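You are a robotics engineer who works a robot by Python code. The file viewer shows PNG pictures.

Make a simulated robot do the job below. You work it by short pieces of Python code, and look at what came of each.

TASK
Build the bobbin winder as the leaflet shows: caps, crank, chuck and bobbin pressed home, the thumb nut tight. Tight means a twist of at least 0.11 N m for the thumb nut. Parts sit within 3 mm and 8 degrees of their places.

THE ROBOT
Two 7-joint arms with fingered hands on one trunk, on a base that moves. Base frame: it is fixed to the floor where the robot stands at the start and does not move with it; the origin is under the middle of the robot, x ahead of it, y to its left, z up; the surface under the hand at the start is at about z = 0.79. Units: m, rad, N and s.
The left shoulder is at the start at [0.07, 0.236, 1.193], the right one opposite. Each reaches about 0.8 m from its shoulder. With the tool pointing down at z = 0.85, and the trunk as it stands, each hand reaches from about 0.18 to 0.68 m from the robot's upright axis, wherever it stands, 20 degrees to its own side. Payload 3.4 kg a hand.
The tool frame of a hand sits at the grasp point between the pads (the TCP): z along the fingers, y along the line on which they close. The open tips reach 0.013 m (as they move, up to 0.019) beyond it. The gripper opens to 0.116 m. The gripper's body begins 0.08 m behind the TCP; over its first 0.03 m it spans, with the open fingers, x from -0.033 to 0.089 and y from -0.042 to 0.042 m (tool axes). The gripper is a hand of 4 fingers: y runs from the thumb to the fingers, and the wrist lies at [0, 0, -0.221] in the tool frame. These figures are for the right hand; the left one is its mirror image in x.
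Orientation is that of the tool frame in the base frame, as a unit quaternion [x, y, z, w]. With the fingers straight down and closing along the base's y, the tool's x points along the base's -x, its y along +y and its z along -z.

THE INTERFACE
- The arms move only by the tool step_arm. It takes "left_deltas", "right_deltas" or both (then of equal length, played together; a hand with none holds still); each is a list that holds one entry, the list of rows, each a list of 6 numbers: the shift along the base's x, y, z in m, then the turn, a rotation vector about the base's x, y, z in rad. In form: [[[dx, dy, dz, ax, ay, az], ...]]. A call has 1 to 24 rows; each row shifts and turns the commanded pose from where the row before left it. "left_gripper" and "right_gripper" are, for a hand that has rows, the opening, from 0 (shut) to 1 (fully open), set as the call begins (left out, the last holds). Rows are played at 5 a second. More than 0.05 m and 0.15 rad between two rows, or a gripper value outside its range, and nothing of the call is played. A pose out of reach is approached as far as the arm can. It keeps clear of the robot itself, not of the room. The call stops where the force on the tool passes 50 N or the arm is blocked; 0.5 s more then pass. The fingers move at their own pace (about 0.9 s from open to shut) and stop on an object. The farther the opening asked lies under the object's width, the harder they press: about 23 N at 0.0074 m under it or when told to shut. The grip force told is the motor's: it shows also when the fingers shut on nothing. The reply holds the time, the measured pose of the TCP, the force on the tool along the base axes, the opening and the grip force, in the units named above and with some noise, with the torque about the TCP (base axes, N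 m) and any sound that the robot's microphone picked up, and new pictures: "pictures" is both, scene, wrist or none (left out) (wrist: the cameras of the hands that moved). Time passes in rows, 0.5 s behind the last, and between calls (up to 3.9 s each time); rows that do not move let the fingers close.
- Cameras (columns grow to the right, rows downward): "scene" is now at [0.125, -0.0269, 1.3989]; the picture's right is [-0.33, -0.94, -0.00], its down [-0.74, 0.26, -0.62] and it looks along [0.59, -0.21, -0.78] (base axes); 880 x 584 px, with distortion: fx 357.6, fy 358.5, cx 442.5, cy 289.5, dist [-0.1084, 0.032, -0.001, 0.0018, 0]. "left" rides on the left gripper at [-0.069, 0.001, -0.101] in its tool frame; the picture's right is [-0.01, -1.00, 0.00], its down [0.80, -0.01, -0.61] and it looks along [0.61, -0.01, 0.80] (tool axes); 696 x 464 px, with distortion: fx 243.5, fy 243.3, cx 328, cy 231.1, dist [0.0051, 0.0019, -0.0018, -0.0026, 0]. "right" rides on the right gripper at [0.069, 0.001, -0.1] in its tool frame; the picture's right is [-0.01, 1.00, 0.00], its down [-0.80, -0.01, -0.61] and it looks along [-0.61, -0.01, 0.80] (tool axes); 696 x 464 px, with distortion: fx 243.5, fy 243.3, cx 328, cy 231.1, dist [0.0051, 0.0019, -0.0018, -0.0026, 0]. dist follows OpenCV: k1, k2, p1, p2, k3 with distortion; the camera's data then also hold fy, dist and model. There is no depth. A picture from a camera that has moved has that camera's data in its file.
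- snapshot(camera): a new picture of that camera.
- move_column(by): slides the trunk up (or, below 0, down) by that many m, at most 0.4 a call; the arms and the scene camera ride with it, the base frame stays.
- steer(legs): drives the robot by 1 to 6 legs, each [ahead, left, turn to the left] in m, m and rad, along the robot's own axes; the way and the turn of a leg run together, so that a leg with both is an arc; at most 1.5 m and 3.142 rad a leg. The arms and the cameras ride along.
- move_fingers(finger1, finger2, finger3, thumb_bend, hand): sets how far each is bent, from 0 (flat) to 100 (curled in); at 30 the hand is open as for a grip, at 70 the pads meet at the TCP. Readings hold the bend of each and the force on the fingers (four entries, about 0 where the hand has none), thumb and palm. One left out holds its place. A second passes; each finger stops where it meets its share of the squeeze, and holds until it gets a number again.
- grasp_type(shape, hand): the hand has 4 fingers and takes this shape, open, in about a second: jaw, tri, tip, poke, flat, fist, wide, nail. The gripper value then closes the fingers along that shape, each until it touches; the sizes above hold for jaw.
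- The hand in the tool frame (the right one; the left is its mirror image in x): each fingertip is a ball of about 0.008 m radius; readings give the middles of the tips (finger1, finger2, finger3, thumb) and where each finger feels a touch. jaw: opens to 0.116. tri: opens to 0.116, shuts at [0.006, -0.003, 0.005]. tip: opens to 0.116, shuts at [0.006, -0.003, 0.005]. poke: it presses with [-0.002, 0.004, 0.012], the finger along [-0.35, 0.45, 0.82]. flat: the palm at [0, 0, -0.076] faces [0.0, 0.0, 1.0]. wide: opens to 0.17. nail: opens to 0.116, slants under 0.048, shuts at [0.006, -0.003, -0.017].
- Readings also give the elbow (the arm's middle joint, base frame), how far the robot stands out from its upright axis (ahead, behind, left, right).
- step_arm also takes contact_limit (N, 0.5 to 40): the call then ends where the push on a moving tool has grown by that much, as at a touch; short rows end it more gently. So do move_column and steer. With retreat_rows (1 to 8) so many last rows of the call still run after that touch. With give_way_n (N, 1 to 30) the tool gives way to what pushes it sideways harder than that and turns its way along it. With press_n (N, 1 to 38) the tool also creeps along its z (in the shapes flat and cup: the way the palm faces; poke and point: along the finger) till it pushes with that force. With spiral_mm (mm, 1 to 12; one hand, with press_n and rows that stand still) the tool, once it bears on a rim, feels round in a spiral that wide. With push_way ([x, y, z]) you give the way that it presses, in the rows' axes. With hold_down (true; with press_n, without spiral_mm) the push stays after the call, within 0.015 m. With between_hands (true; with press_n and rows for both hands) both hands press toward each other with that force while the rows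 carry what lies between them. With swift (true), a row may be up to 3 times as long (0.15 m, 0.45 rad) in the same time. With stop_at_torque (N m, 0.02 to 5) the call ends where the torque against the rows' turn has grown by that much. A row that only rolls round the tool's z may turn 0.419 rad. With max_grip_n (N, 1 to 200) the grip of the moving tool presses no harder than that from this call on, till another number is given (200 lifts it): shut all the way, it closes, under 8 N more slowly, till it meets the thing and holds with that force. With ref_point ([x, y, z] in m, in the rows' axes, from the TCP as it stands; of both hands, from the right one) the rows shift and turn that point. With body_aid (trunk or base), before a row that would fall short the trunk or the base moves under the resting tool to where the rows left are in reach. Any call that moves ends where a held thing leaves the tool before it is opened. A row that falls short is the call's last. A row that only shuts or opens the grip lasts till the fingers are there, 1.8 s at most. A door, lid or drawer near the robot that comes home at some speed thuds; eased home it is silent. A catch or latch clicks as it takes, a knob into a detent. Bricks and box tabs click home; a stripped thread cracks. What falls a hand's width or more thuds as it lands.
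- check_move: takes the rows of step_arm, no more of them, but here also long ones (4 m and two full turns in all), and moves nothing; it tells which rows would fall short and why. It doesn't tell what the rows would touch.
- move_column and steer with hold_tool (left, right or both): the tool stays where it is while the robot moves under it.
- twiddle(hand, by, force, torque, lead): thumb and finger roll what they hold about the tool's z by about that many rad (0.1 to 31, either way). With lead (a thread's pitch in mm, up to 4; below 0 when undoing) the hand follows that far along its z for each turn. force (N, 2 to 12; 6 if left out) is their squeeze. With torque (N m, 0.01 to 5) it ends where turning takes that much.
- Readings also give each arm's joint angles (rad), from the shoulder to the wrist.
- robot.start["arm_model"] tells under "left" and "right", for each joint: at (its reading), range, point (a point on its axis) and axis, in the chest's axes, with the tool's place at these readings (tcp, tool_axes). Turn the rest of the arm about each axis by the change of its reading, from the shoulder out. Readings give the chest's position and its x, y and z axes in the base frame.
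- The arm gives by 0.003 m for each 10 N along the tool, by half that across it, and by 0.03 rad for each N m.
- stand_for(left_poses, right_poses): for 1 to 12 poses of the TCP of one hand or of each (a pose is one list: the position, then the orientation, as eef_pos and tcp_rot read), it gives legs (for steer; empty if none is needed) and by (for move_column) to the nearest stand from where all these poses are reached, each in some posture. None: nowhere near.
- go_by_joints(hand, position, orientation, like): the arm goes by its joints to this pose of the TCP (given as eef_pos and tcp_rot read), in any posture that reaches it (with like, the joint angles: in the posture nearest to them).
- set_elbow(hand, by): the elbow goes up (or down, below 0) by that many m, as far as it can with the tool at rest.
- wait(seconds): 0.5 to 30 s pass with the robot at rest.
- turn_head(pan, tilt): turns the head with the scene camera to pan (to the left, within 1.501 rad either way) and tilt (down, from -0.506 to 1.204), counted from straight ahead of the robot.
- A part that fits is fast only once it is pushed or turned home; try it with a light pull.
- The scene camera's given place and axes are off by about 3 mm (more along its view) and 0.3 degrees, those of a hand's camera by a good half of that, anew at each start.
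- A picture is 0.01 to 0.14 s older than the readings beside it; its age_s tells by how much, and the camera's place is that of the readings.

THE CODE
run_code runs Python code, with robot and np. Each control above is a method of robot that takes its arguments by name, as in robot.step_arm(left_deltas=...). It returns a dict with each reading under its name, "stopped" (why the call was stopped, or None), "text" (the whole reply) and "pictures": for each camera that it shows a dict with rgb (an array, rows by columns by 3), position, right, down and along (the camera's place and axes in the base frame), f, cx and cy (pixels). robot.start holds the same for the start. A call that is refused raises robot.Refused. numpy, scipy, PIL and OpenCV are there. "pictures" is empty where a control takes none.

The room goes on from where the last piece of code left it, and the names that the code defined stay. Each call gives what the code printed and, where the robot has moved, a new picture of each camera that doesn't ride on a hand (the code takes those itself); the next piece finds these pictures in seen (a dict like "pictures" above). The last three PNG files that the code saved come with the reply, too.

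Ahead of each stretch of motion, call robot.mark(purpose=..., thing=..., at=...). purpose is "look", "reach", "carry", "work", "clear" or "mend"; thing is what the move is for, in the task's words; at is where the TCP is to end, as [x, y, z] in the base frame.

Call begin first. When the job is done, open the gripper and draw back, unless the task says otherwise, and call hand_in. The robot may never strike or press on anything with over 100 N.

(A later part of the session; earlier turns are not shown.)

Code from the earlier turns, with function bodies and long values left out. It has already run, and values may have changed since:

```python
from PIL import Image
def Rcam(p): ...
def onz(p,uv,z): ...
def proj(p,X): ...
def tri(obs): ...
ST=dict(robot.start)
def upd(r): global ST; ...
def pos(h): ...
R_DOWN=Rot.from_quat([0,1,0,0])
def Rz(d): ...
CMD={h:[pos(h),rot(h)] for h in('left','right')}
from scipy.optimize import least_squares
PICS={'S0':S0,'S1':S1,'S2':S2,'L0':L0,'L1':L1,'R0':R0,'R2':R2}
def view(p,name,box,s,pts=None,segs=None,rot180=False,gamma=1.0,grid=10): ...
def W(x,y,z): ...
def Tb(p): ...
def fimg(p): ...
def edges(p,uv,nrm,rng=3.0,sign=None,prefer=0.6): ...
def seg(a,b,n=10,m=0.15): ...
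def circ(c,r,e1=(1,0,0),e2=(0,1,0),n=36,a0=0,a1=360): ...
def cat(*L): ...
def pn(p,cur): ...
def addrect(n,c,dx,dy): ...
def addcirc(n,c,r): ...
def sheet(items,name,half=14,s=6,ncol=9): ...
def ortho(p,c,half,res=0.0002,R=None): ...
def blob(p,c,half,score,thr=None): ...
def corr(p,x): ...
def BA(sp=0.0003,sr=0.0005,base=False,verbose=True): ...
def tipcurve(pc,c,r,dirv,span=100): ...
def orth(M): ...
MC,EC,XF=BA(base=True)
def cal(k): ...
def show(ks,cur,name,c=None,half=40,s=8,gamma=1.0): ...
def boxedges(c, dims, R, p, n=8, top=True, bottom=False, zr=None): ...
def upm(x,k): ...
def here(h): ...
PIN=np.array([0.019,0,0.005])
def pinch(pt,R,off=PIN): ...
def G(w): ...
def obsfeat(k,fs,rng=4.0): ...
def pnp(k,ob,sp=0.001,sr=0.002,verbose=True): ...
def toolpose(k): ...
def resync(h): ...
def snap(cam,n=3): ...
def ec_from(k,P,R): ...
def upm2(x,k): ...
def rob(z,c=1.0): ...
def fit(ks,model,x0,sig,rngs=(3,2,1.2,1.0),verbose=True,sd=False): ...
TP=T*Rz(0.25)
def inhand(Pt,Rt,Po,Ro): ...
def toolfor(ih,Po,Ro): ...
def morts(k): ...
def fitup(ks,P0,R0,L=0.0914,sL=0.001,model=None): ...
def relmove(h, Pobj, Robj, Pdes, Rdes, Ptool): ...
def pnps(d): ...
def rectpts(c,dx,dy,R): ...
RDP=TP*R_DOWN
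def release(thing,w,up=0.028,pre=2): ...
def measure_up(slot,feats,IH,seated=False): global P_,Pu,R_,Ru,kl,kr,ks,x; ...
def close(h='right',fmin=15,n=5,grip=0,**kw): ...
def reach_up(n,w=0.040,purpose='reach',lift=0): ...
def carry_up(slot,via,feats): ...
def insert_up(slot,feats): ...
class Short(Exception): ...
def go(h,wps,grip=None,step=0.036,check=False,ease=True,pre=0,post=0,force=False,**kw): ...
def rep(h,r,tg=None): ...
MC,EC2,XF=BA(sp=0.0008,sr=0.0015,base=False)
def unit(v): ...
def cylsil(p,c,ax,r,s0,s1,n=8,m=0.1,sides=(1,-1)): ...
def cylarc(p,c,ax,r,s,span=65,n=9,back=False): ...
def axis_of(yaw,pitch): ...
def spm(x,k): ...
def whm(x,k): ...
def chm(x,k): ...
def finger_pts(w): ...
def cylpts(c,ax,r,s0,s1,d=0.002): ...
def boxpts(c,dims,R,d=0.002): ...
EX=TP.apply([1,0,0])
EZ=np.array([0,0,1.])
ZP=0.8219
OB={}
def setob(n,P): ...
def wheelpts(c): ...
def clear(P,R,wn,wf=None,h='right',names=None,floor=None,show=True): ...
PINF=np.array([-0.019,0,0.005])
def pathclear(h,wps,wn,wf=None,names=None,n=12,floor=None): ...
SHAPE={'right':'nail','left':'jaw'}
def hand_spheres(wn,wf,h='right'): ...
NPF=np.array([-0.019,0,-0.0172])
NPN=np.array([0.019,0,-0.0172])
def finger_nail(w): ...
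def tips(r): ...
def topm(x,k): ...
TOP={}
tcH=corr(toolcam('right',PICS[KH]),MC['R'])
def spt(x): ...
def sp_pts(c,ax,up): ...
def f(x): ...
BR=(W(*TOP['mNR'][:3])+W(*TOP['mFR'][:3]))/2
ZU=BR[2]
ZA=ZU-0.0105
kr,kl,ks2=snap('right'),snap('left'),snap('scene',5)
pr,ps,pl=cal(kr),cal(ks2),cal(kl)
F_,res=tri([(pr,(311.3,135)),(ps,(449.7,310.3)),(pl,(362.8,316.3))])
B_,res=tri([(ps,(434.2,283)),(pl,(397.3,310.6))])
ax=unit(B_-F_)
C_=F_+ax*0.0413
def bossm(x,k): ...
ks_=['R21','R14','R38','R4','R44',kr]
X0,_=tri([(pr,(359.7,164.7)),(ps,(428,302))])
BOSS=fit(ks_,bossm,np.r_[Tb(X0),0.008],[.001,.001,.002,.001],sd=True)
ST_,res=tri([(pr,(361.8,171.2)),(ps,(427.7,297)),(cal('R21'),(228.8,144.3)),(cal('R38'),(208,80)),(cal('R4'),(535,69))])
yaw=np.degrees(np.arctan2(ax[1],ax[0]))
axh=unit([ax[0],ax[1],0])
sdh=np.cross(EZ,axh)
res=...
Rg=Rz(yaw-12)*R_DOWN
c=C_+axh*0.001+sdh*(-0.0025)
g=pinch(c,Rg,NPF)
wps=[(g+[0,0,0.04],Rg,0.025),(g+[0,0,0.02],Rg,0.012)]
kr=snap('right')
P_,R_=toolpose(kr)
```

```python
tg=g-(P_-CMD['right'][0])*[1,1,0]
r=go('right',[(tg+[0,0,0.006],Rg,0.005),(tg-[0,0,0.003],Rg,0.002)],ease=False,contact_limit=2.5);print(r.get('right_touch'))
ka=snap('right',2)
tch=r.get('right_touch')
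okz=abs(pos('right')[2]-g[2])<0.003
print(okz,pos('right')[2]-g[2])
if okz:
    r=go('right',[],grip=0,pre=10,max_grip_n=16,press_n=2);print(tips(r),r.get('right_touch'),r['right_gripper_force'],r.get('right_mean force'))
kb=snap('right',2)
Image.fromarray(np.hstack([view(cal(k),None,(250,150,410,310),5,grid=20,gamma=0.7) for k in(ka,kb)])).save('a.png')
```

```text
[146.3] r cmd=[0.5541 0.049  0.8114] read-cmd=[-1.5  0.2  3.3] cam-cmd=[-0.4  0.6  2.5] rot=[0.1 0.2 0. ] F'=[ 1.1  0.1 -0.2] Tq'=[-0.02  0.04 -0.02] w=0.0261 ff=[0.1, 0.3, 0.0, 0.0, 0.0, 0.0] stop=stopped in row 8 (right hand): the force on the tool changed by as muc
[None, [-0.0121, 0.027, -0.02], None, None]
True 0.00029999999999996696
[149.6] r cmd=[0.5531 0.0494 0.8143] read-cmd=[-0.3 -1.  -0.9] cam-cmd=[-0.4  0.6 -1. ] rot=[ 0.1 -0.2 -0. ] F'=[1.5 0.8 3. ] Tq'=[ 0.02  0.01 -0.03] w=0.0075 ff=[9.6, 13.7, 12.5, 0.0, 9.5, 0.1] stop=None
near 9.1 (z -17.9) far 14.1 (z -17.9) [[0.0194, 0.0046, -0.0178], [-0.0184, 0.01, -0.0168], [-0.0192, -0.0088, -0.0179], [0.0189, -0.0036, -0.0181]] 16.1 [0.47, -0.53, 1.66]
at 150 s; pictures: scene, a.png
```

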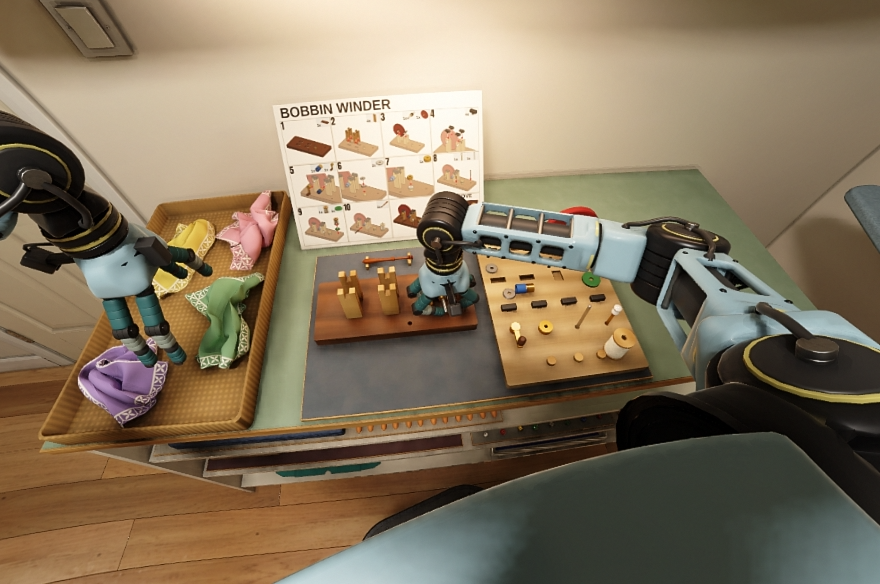

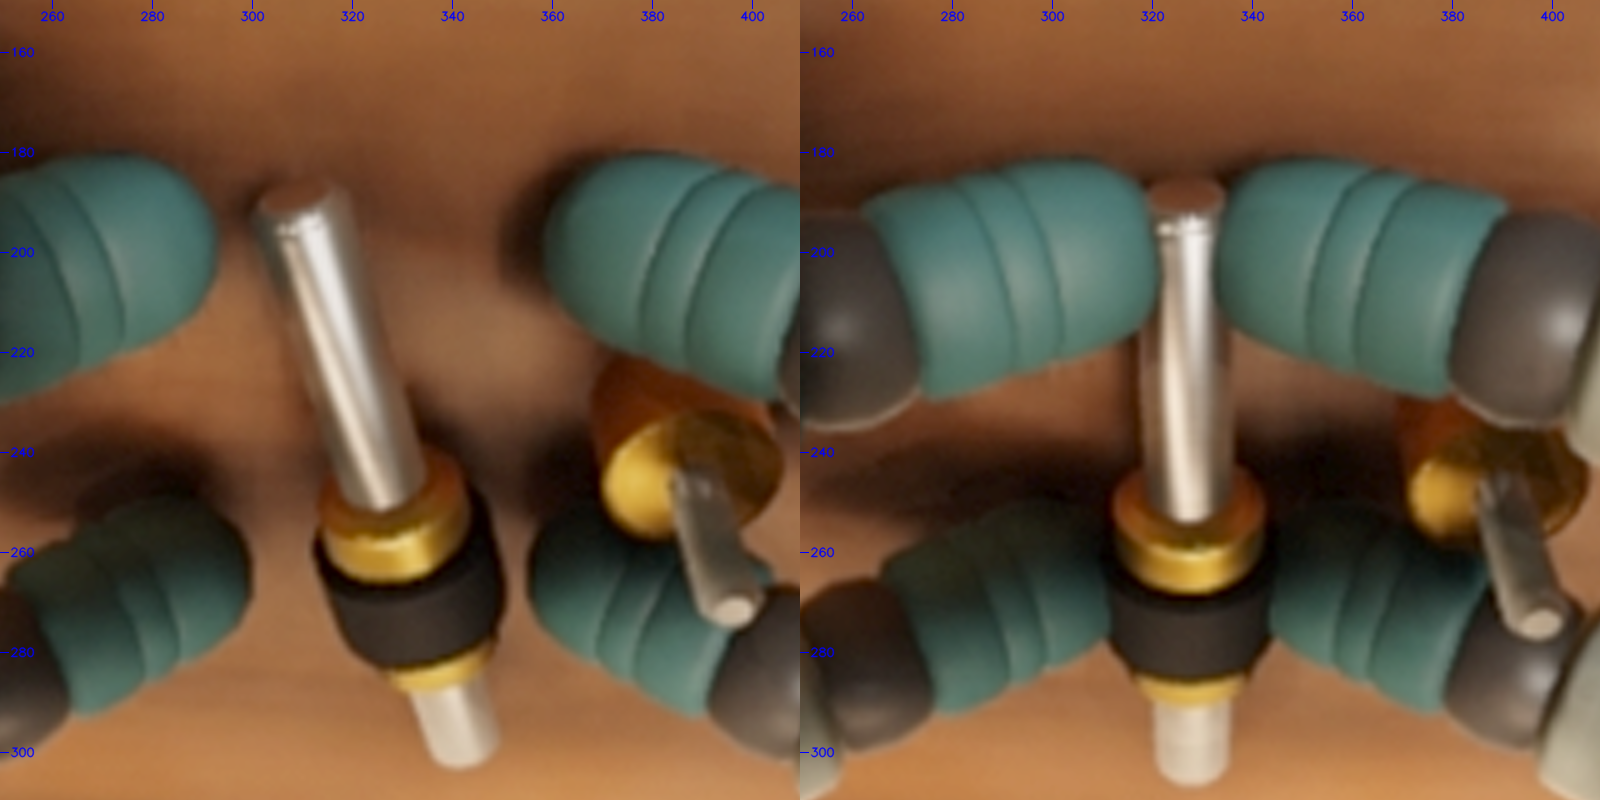

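```python
def f(x):
    c=np.array([x[0],x[1],x[2]]);ax=unit([-1,0,-x[3]]);up=unit([x[3],0,-1])
    P=np.array([c-ax*0.0058+up*0.0088,c+ax*0.0058+up*0.0088,c-ax*x[4]-up*0.003,c+ax*(0.0685-x[4])+up*0.0032,c-ax*0.0122+up*0.004]);uv=proj(tcH,P)
    return np.r_[(uv[:,1]-[270,286.3,185.5,306.6,253.8])/0.7,(uv[:,0]-327.5)/0.5,(x[2]+0.0176)/0.0005,(x[3]-0.0)/0.01,(x[4]-0.0415)/0.0005]
s=least_squares(f,[-0.018,0,-0.0178,0,0.0415],x_scale=[1e-3,1e-3,1e-3,1e-2,1e-3]);print(s.x,s.fun.round(1))
cS=s.x[:3];RSP=RDP;OB.pop('spin')
tp=pinch([BR[0],BR[1],ZU+0.012],RSP,cS);p0=CMD['right'][0]
print(clear(pinch([BR[0],BR[1],ZA],RSP,cS),RSP,0.005,0.014),clear(pinch([BR[0],BR[1],ZA],RSP,cS),RSP,0.022))
wps=[(p0+[0,0,0.015],Rg,0.007),(p0+W(0,0.004,0.085),RSP,0.03),(tp+W(0,-0.035,0.012),RSP),(tp+[0,0,0.006],RSP,0.02),(tp,RSP,0.006)]
print(pathclear('right',wps,0.005,0.014))
robot.mark(purpose='carry',thing='spindle',at=tp.tolist())
r=go('right',wps,step=0.03);print(tips(r),r.get('right_touch'))
kr,kl,ks=snap('right'),snap('left'),snap('scene')
view(cal(kr),'a.png',(130,60,530,330),3.5,pts=list(XF.values()),grid=20)
Image.fromarray(np.hstack([view(cal(kl),None,(350,250,450,350),8),view(cal(ks),None,(335,235,435,335),8)])).save('b.png')
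```

```text
[-0.0177  0.0003 -0.0178  0.0096  0.0413] [ 0.6  1.8  0.7 -1.7 -1.8  0.1  0.5 -1.3  1.2 -0.1 -0.4  1.  -0.3]
{'mNL': 7.0, 'mNR': 2.9, 'mFL': 6.8, 'mFR': 3.0} {'mNL': 6.2, 'mNR': 3.7, 'mFL': 6.2, 'mFR': 3.7}
{'mNR': 7.7, 'stud': -0.7, 'mFR': 7.7}
[153.1] r cmd=[0.5521 0.1469 0.8936] read-cmd=[ 0.2  0.1 -2.1] cam-cmd=[ 1.2  0.3 -0.7] rot=[ 0.1 -0.1  0.2] F'=[ 0.   0.  -0.3] Tq'=[ 0.01  0.   -0.04] w=0.0069 ff=[8.6, 10.1, 10.5, 0.0, 8.6, 0.0] stop=None
near 9.1 (z -17.9) far 14.1 (z -17.9) [[0.0191, 0.0041, -0.0172], [-0.0194, 0.009, -0.0164], [-0.0192, -0.0098, -0.0179], [0.0192, -0.0037, -0.0187]]
at 153 s; pictures: scene, a.png, b.png
```

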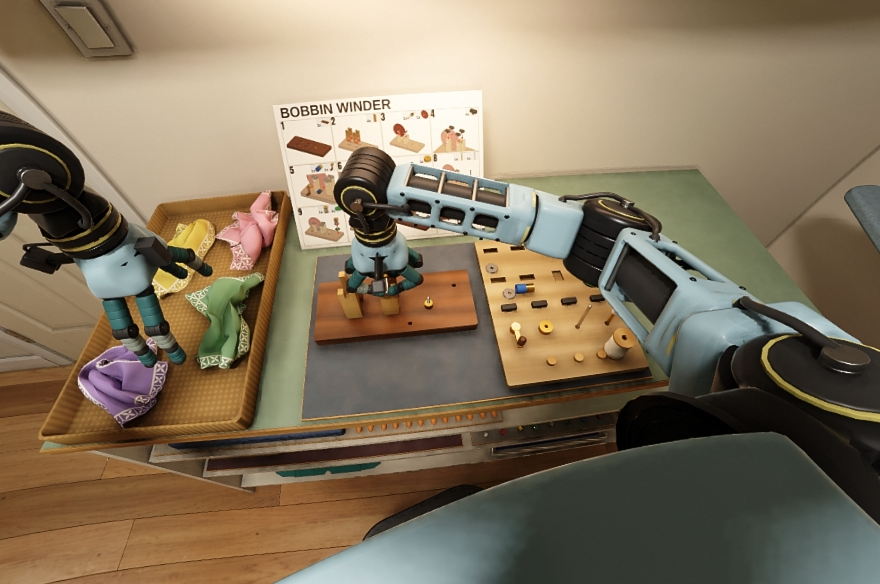

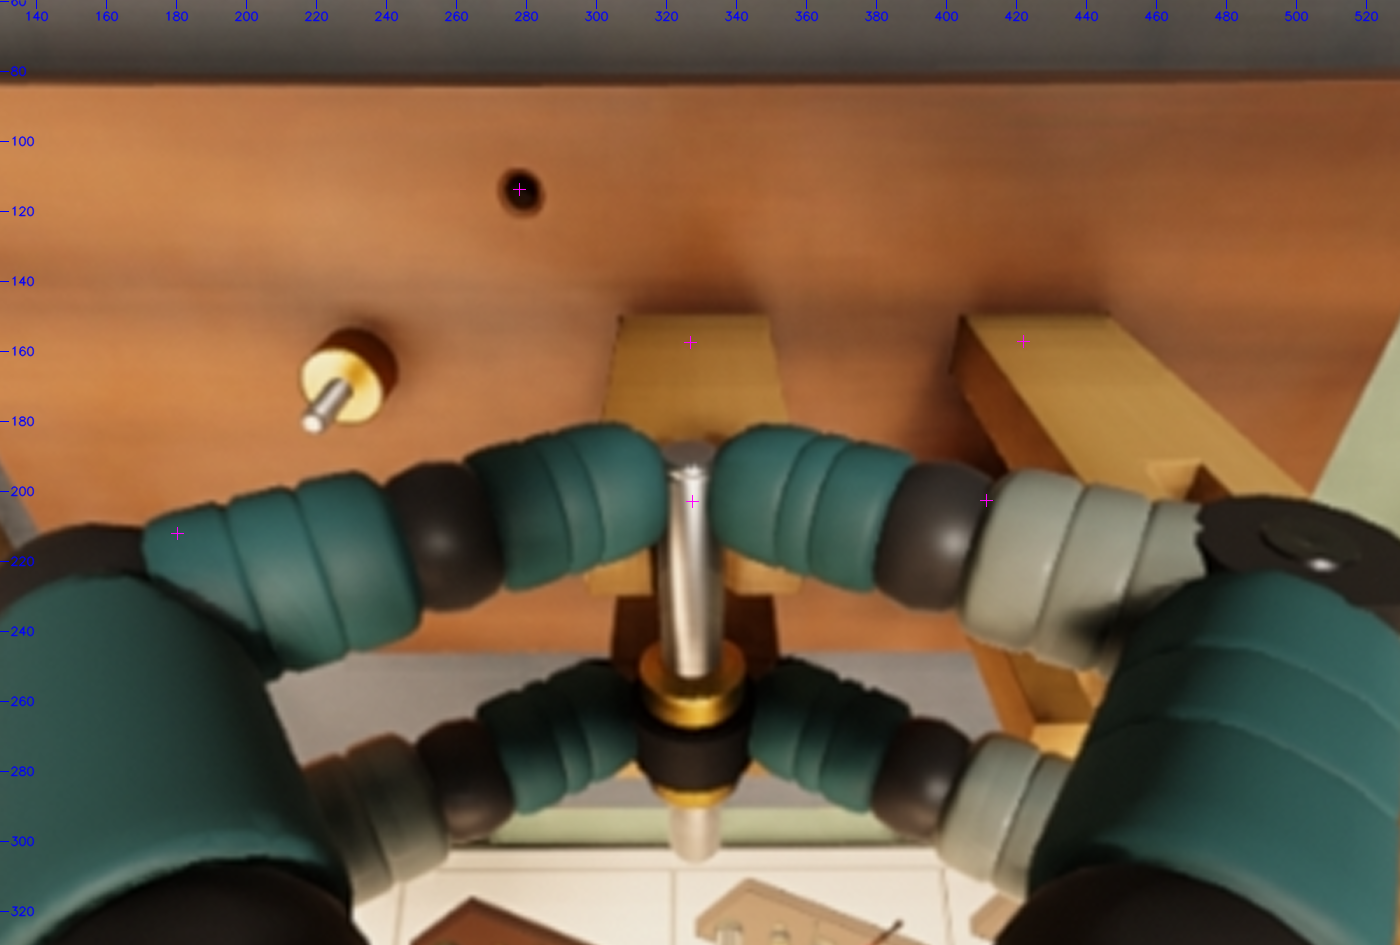

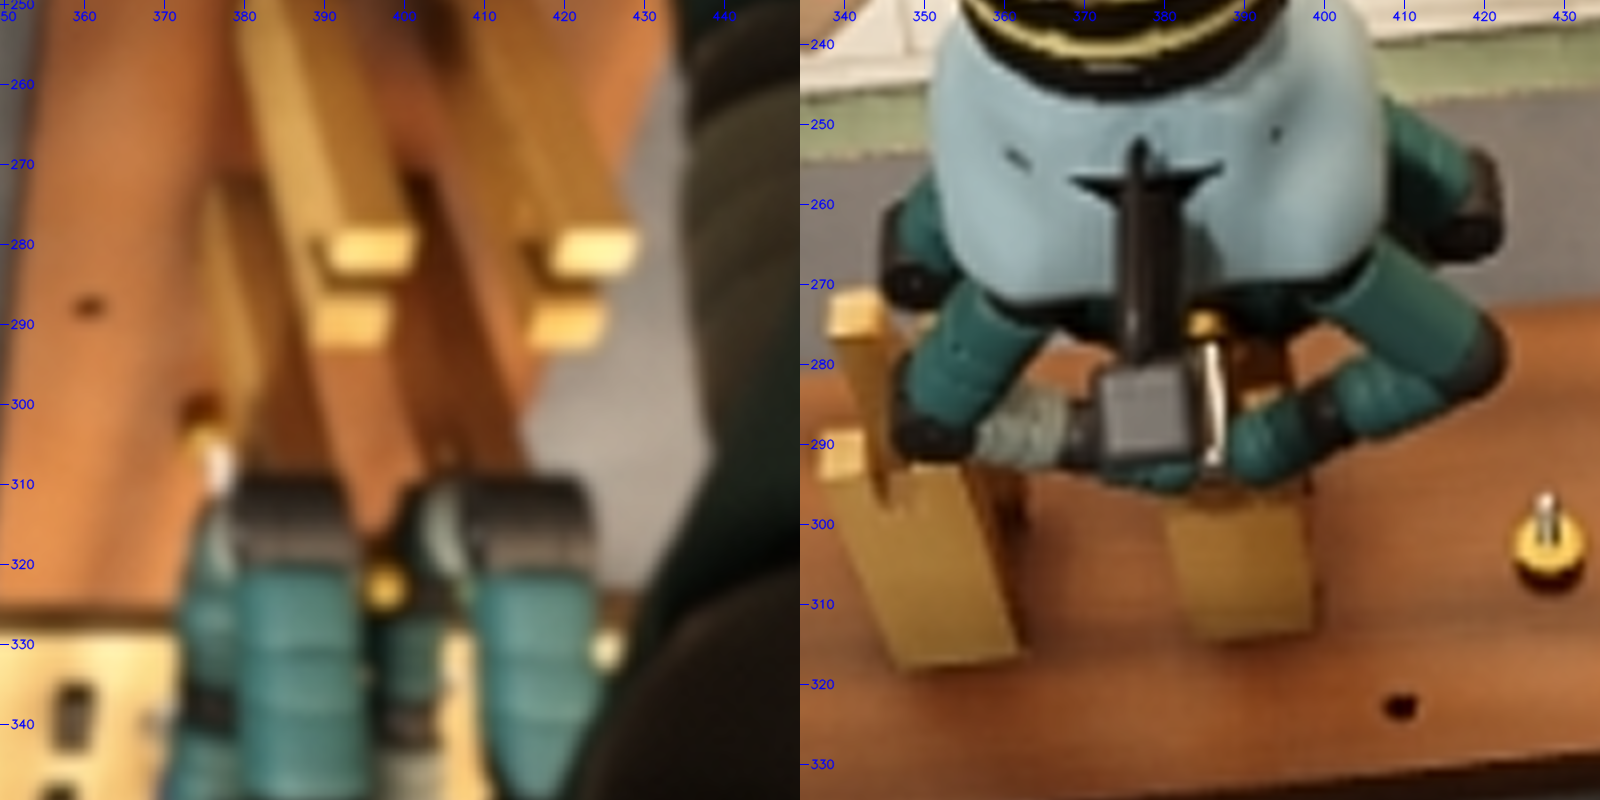

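```python
addcirc('boss',W(*BOSS[:3]),0.0078);XF['boss']=W(*BOSS[:3])
def pnpe(k,ob,curf,sp=0.001,sr=0.002,rngs=(3,2,1.2),verbose=True):
    s6=np.r_[[sp]*3,[sr]*3];z=EC.get(k,np.zeros(6))/s6
    for rg in rngs:
        p=corr(PICS[k],MC[k[0]]+z*s6);cur=curf(p);uv,n=pn(p,cur);off,st=edges(p,uv,n,rg);tg=uv+off[:,None]*n;ok=st>0
        def f(z):
            q=corr(PICS[k],MC[k[0]]+z*s6);e=[rob((proj(q,XF[m])[0]-u)/0.3,2) for m,u in ob.items()]
            return np.concatenate(e+[0.5*rob((((proj(q,cur[0])-tg)*n).sum(1)/0.4)[ok]),z])
        s=least_squares(f,z);z=s.x
    EC[k]=z*s6
    if verbose: print(k,'shift',(Tb(Rcam(PICS[k])@EC[k][:3])*1000).round(2),{m:(proj(cal(k),XF[m])[0]-u).round(1).tolist() for m,u in ob.items()},'edge res',np.median(np.abs(((proj(cal(k),cur[0])-tg)*n).sum(1)[ok])).round(2))
    return cur
def V(n,a,b,dz=0): return W(*TOP[n][:3])+TP.apply([a*0.006,b*0.015,dz])
def VF(n,a,b): return XF[n]+TP.apply([a*0.006,b*0.015,0])
ob=obsfeat(kr,['hG','boss'],rng=3)
cur=pnpe(kr,ob,lambda p:cat(seg(V('mNR',1,1),V('mNR',1,0.55),6,0.1),seg(V('mNR',1,-1),V('mNR',1,-0.55),6,0.1),seg(VF('mNR',-1,1),VF('mNR',-1,-1),8),seg(VF('mNL',-1,1),VF('mNL',-1,-1),8),seg(VF('mNR',-1,1),V('mNR',-1,1),8,0.05)[0:2] if 0 else seg(VF('mNR',-1,1),(VF('mNR',-1,1)+V('mNR',-1,1))/2,6),seg(VF('mNR',-1,-1),(VF('mNR',-1,-1)+V('mNR',-1,-1))/2,6),seg(VF('mNL',-1,1),V('mNL',-1,1),8,0.2)))
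P_,R_=toolpose(kr);Cs=P_+R_.apply(cS);print('centre-BR',Tb(Cs-BR)*1000,'rot',np.degrees(Tb((R_*RDP.inv()).as_rotvec())))
view(cal(kr),'a.png',(260,140,520,320),5.5,pts=cur[0][::2],grid=20,gamma=0.7)
```

```text
R79 shift [-0.18 -0.42 -0.13] {'hG': [-0.0, 0.2], 'boss': [-0.1, -0.1]} edge res 0.17
centre-BR [ 0.9001 -0.1729 11.1625] rot [ 0.0966 -0.075   0.1702]
at 153 s; pictures: a.png
```

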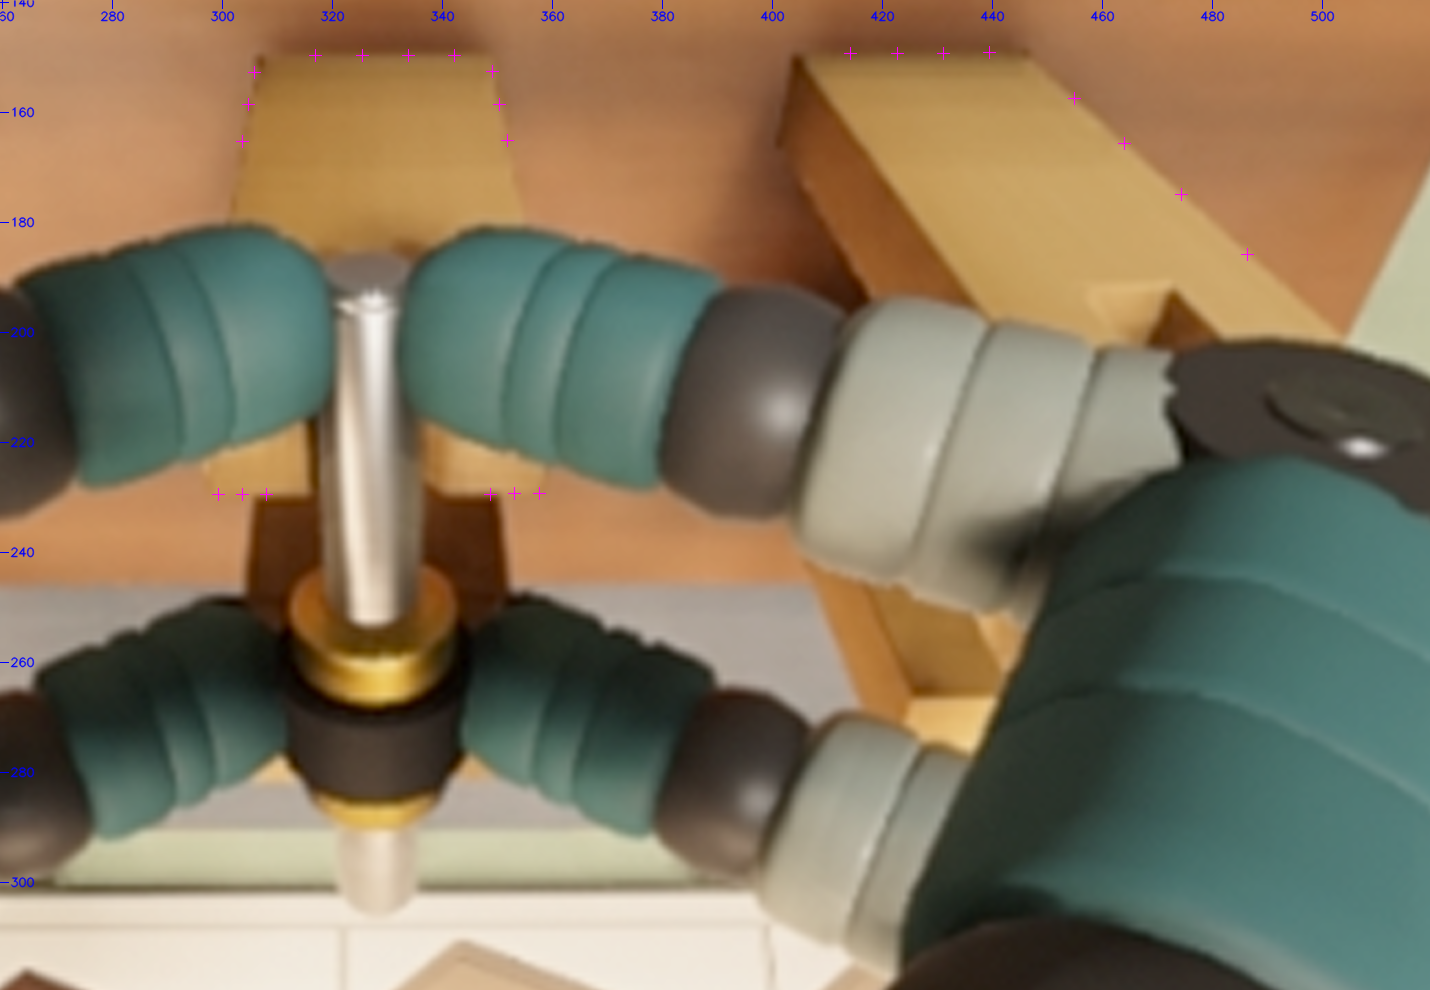

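```python
p0=CMD['right'][0].copy();t1=p0+W(-0.0006,0.0002,-0.004)
robot.mark(purpose='carry',thing='spindle',at=(t1-[0,0,0.018]).tolist())
r=go('right',[(t1,RDP,0.004),(t1-[0,0,0.022],RDP,0.003)],ease=False,contact_limit=3.5);print(tips(r),r.get('right_touch'))
kr=snap('right');ob=obsfeat(kr,['hG','boss'],rng=3)
cur=pnpe(kr,ob,lambda p:cat(seg(VF('mNR',-1,1),VF('mNR',-1,-1),8),seg(VF('mNL',-1,1),VF('mNL',-1,-1),8),seg(VF('mNL',-1,1),V('mNL',-1,1),8,0.2)))
P_,R_=toolpose(kr);Cs=P_+R_.apply(cS);print('centre-BR',Tb(Cs-BR)*1000)
view(cal(kr),'a.png',(240,140,440,330),6,grid=20,gamma=0.7)
```

```text
[155.8] r cmd=[0.5515 0.1471 0.8676] read-cmd=[ 0.2 -1.6  2.2] cam-cmd=[ 0.7 -1.9  2.7] rot=[ 0.1 -0.1  0.1] F'=[-0.4  0.6 -0.2] Tq'=[-0.02 -0.   -0.03] w=0.0075 ff=[10.7, 11.5, 11.5, 0.0, 10.6, 0.0] stop=stopped in row 10 (right hand): the force on the tool changed by as mu
near 8.9 (z -18.6) far 14.1 (z -17.9) [[0.019, 0.0045, -0.0181], [-0.0187, 0.0088, -0.0168], [-0.0188, -0.0089, -0.0174], [0.0195, -0.0038, -0.0183]]
R82 shift [ 0.48 -0.48  0.74] {'hG': [0.2, 0.6], 'boss': [-0.3, -0.1]} edge res 0.14
centre-BR [  0.604   -2.1855 -10.5047]
at 156 s; pictures: scene, a.png
```

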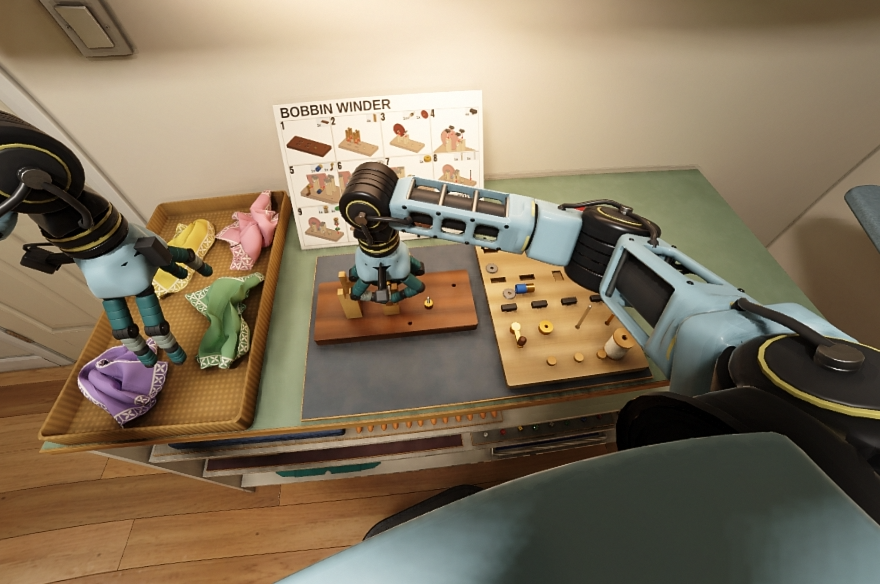

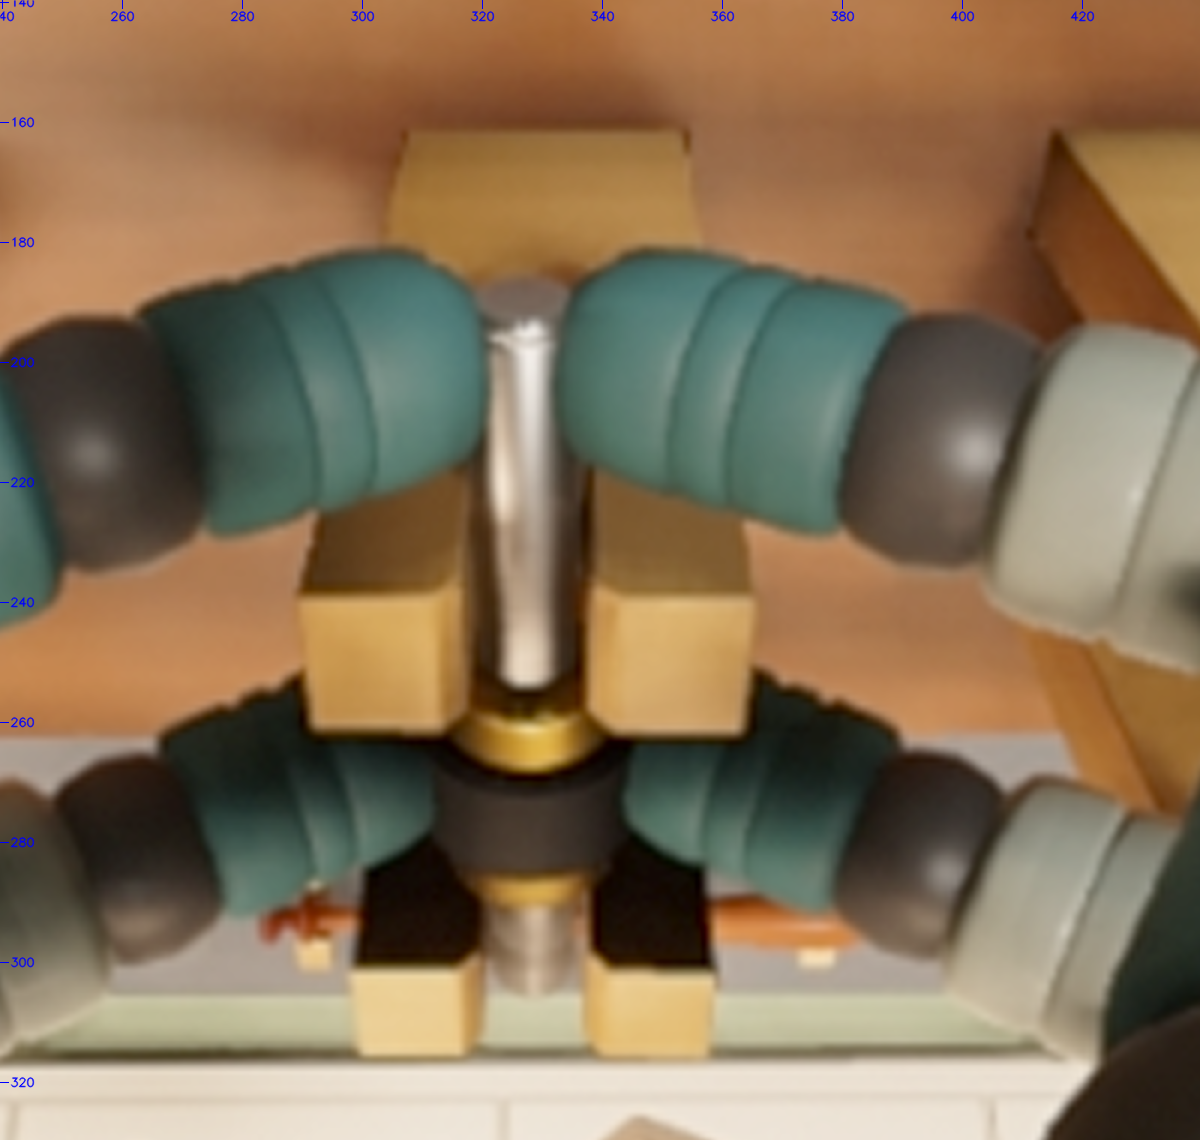

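```python
p0=CMD['right'][0].copy()
robot.mark(purpose='clear',thing='spindle',at=(p0+W(0.01,-0.06,0.09)).tolist())
r=go('right',[(p0+W(0,0.0015,0),RDP),(p0+W(0,0.0015,0.0005),RDP),(p0+W(0,0.0015,0.001),RDP),(p0+W(0,0.0015,0.028),RDP,0.01),(p0+W(0.01,-0.06,0.09),Rz(20)*RDP,0.03)],grip=G(0.026),pre=1,ease=False,max_grip_n=200)
kS=snap('right');kSs=snap('scene');kSl=snap('left')
setob('spin',np.vstack([cylpts([BR[0],BR[1],ZA],EX,0.009,-0.006,0.006),cylpts([BR[0],BR[1],ZA],EX,0.004,-0.042,0.027)]))
WC=W(0.679,-0.2318,0.8645);RW=Rz(90)*RDP;gW=WC+[0,0,0.040+0.005]
robot.mark(purpose='reach',thing='wheel',at=gW.tolist())
r=upd(robot.grasp_type(shape='tip',hand='right'));SHAPE['right']='tip'
wps=[(gW+W(-0.03,0.06,0.06),Rz(75)*RDP),(gW+[0,0,0.04],RW)]
print(pathclear('right',wps+[(gW,RW)],0.028))
r=go('right',wps,grip=G(0.028));print(r['right_joint angles'])
kr=snap('right');view(cal(kr),'a.png',(0,0,696,360),2.2,pts=list(XF.values())+[WC],grid=50)
Image.fromarray(np.hstack([view(cal(kSl),None,(350,250,450,350),8),view(cal(kSs),None,(335,235,435,335),8)])).save('b.png')
```

```text
[159.1] r cmd=[0.5619 0.0853 0.96  ] read-cmd=[ 0.3 -0.1 -1.5] cam-cmd=[ 1.3  0.2 -0.7] rot=[-0.   0.1  0.1] F'=[-0.6  0.1  0.8] Tq'=[ 0.01  0.01 -0.01] w=0.0259 ff=[0.0, 0.0, 0.1, 0.0, 0.0, 0.1] stop=None
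{'wheel': 7.5}
[163.2] r cmd=[ 0.679  -0.2318  0.9495] read-cmd=[-0.5 -0.8 -0.4] cam-cmd=[-1.  -1.4  0.9] rot=[ 0.2 -0.2 -0.4] F'=[-0.3 -0.  -0.1] Tq'=[ 0.02 -0.03 -0.02] w=0.0277 ff=[0.0, 0.1, 0.1, 0.0, 0.0, 0.1] stop=None
[1.119, 1.199, -1.016, 1.319, -1.758, 1.649, 0.368]
at 163 s; pictures: scene, a.png, b.png
```

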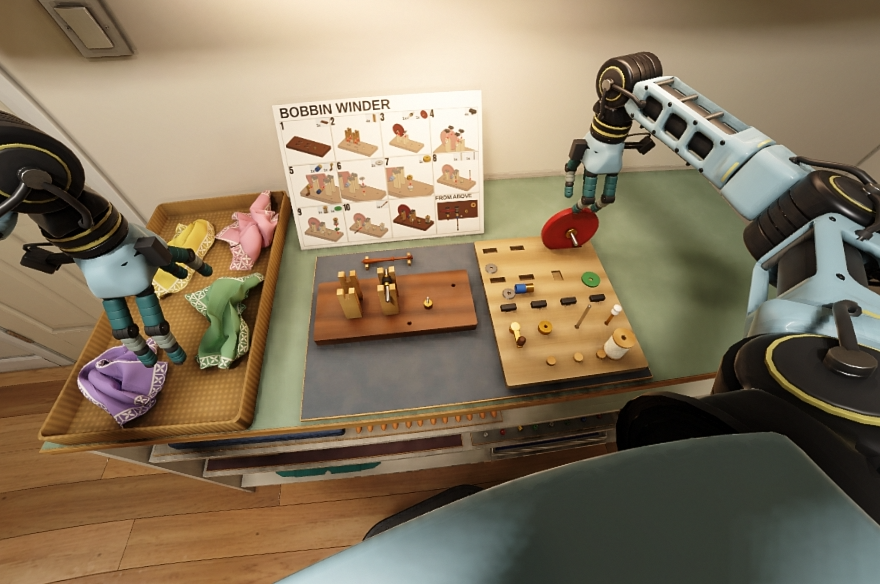

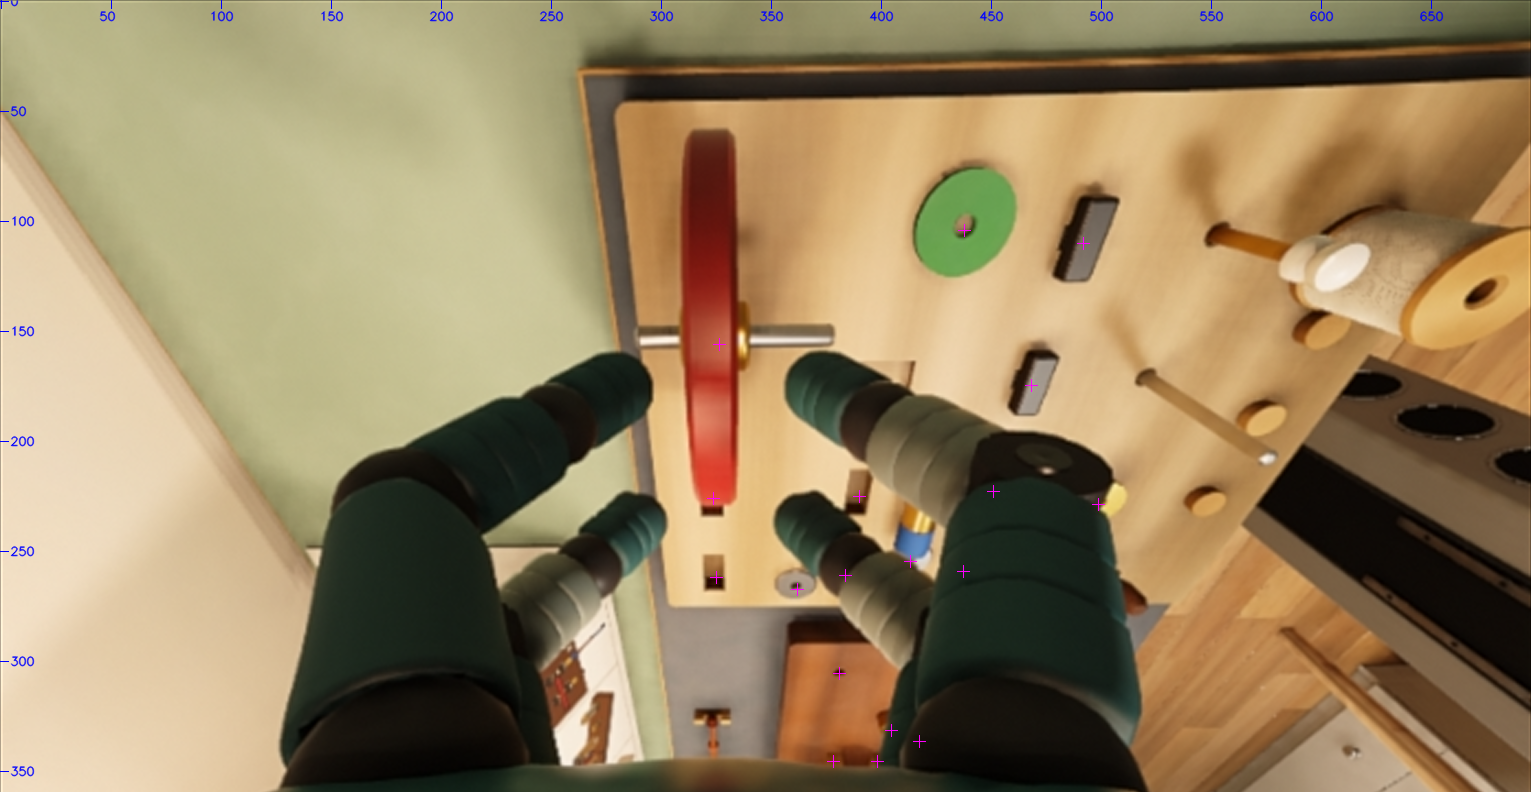

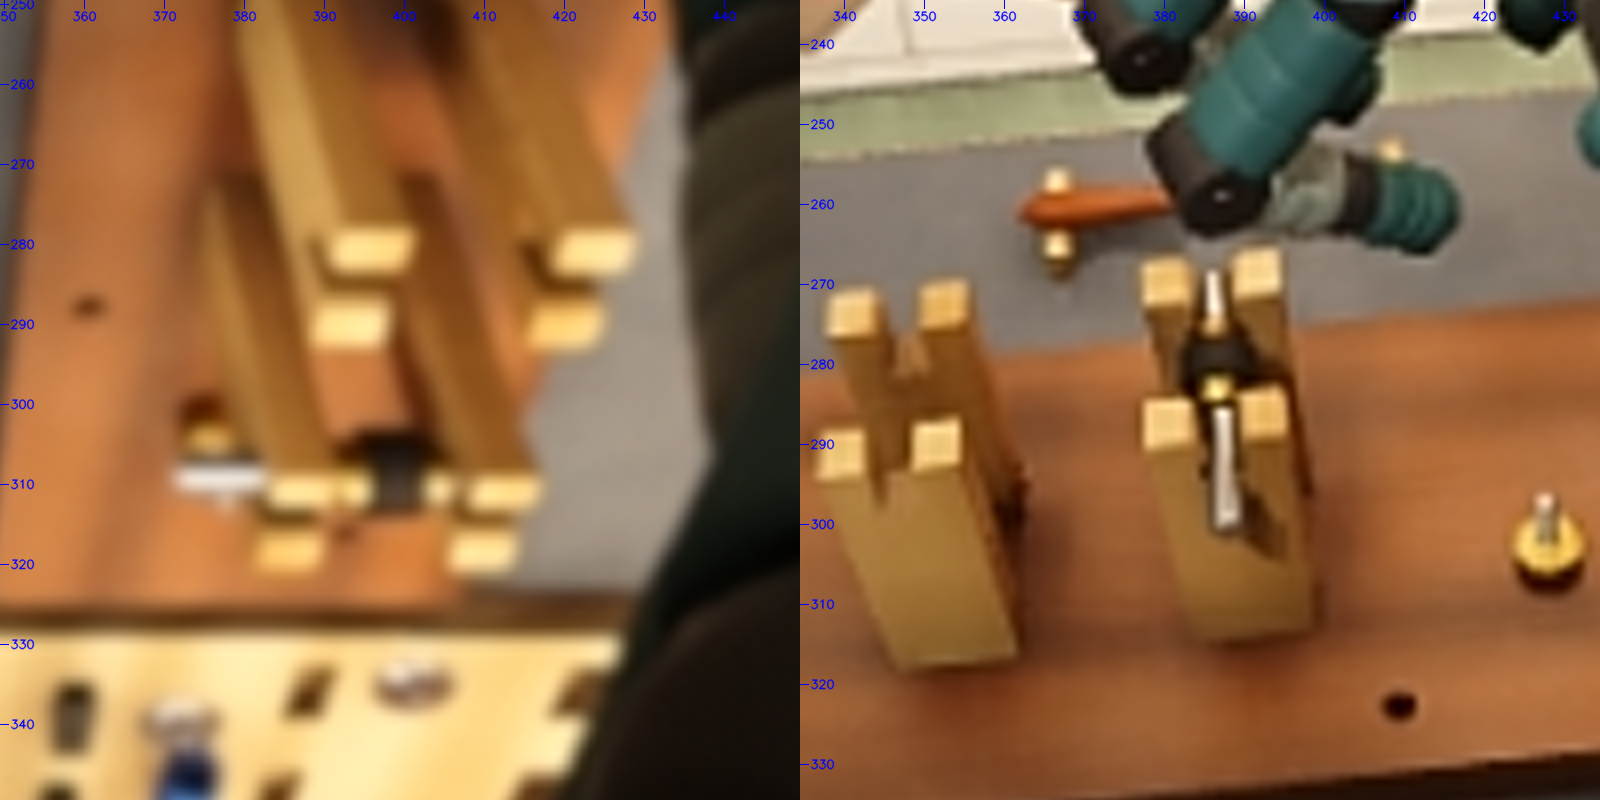

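```python
KW=kr
pnp(kr,obsfeat(kr,['felt','cap4','cap3','tFL','washer2','hS'],rng=3));P_,R_=toolpose(kr);p=cal(kr)
view(p,'a.png',(275,45,400,240),6,pts=cylpts(W(0.681,-0.2325,0.8645),EX,0.004,-0.042,0.027,0.03))
for n,uv in(('back',(289.2,153)),('front',(378.5,152)),('hubF',(340,152.3)),('hubB',(309,152.7))): print(n,Tb(onz(p,uv,0.8645+0.002)))
for v in(70,110,150,190,220):
    row=p['rgb'][v].astype(float);red=(row[:,0]/(row[:,1]+5));idx=np.where(red[295:345]>1.9)[0]+295;print(v,idx.min(),idx.max(),Tb(onz(p,((idx.min()+idx.max())/2,v),0.90)))
print('tool',Tb(P_))
```

```text
R86 pnp shift T-frame mm [-0.34  1.61  0.08] deg [0.06 0.02 0.03] {'felt': [-0.2, -0.1], 'cap4': [-0.2, 0.0], 'cap3': [2.1, 2.8], 'tFL': [0.8, 1.1], 'washer2': [-0.3, -0.3], 'hS': [-0.0, -0.3]}
back [ 0.7074 -0.2331  0.8665]
front [ 0.6386 -0.2335  0.8665]
hubF [ 0.6682 -0.2335  0.8665]
hubB [ 0.6921 -0.2333  0.8665]
70 312 333 [ 0.6795 -0.2888  0.9   ]
110 310 334 [ 0.6803 -0.2698  0.9   ]
150 310 334 [ 0.6809 -0.247   0.9   ]
190 313 334 [ 0.6806 -0.2189  0.9   ]
220 316 333 [ 0.6804 -0.1933  0.9   ]
tool [ 0.6775 -0.2315  0.9505]
at 163 s; pictures: a.png
```

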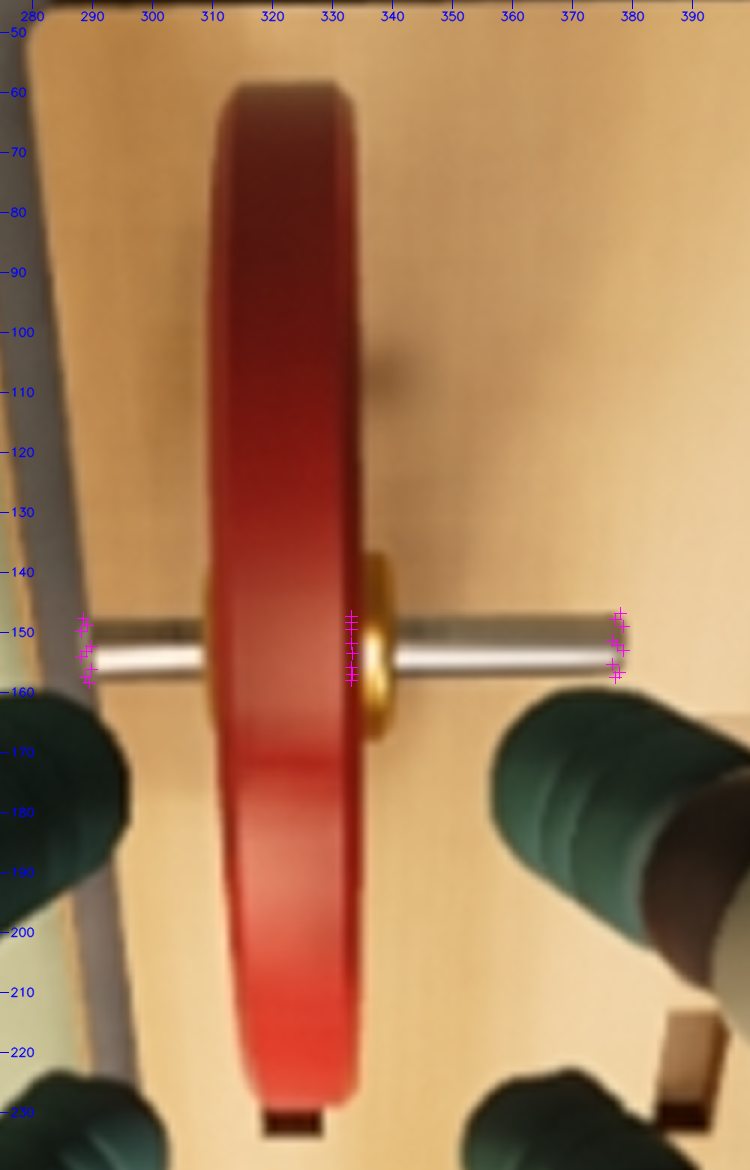

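```python
WC=W(0.6803,-0.2329,0.8645);gW=WC+[0,0,0.045];tg=gW-(P_-CMD['right'][0])
r=go('right',[(tg+[0,0,0.024],RW,0.016),(tg,RW,0.012)],ease=False)
ka=snap('right',2)
ok=close(fmin=15,n=6);print(ok,tips(ST),ST.get('right_touch'))
kb=snap('right',2)
if ok:
    robot.mark(purpose='carry',thing='wheel',at=(tg+[0,0,0.04]).tolist())
    r=go('right',[(tg+[0,0,0.016],RW,0.008),(tg+[0,0,0.045],RW,0.016)],ease=False);print(tips(r))
kc=snap('right',3);ksc=snap('scene')
Image.fromarray(np.hstack([view(cal(k),None,(260,60,400,290),3.8,grid=20,gamma=0.8) for k in(ka,kb,kc)])).save('a.png')
```

```text
[164.9] r cmd=[ 0.6818 -0.2332  0.9085] read-cmd=[-1.9  0.5  0.4] cam-cmd=[-1.1 -0.5  0.5] rot=[ 0.2 -0.3 -0.3] F'=[ 0.5  0.6 -0.3] Tq'=[-0.03  0.01  0.  ] w=0.0277 ff=[0.0, 0.0, 0.0, 0.1, 0.1, 0.1] stop=None
[167.7] r cmd=[ 0.6818 -0.2332  0.9085] read-cmd=[-2.2 -0.7 -0.1] cam-cmd=[-1.6  0.4  0.4] rot=[ 0.2 -0.2 -0.4] F'=[0.2 0.6 0.9] Tq'=[-0.02 -0.01  0.03] w=0.0109 ff=[21.5, 20.3, 20.0, 0.1, 21.9, 0.1] stop=None
True near 11.8 (z 3.7) far 12.6 (z 3.6) [[0.0182, 0.0072, 0.004], [-0.0193, 0.0074, 0.0039], [-0.019, -0.0069, 0.0042], [0.0186, -0.0073, 0.0031]]
[169.3] r cmd=[ 0.6818 -0.2332  0.9535] read-cmd=[ 0.5 -0.1  0.7] cam-cmd=[0.9 1.4 0.7] rot=[ 0.1 -0.1 -0.3] F'=[ 0.5 -0.8 -2.2] Tq'=[-0.01  0.02 -0.06] w=0.0109 ff=[21.7, 20.3, 20.0, 0.0, 21.9, 0.1] stop=None
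near 11.6 (z 3.3) far 12.6 (z 3.6)
at 169 s; pictures: scene, a.png
```

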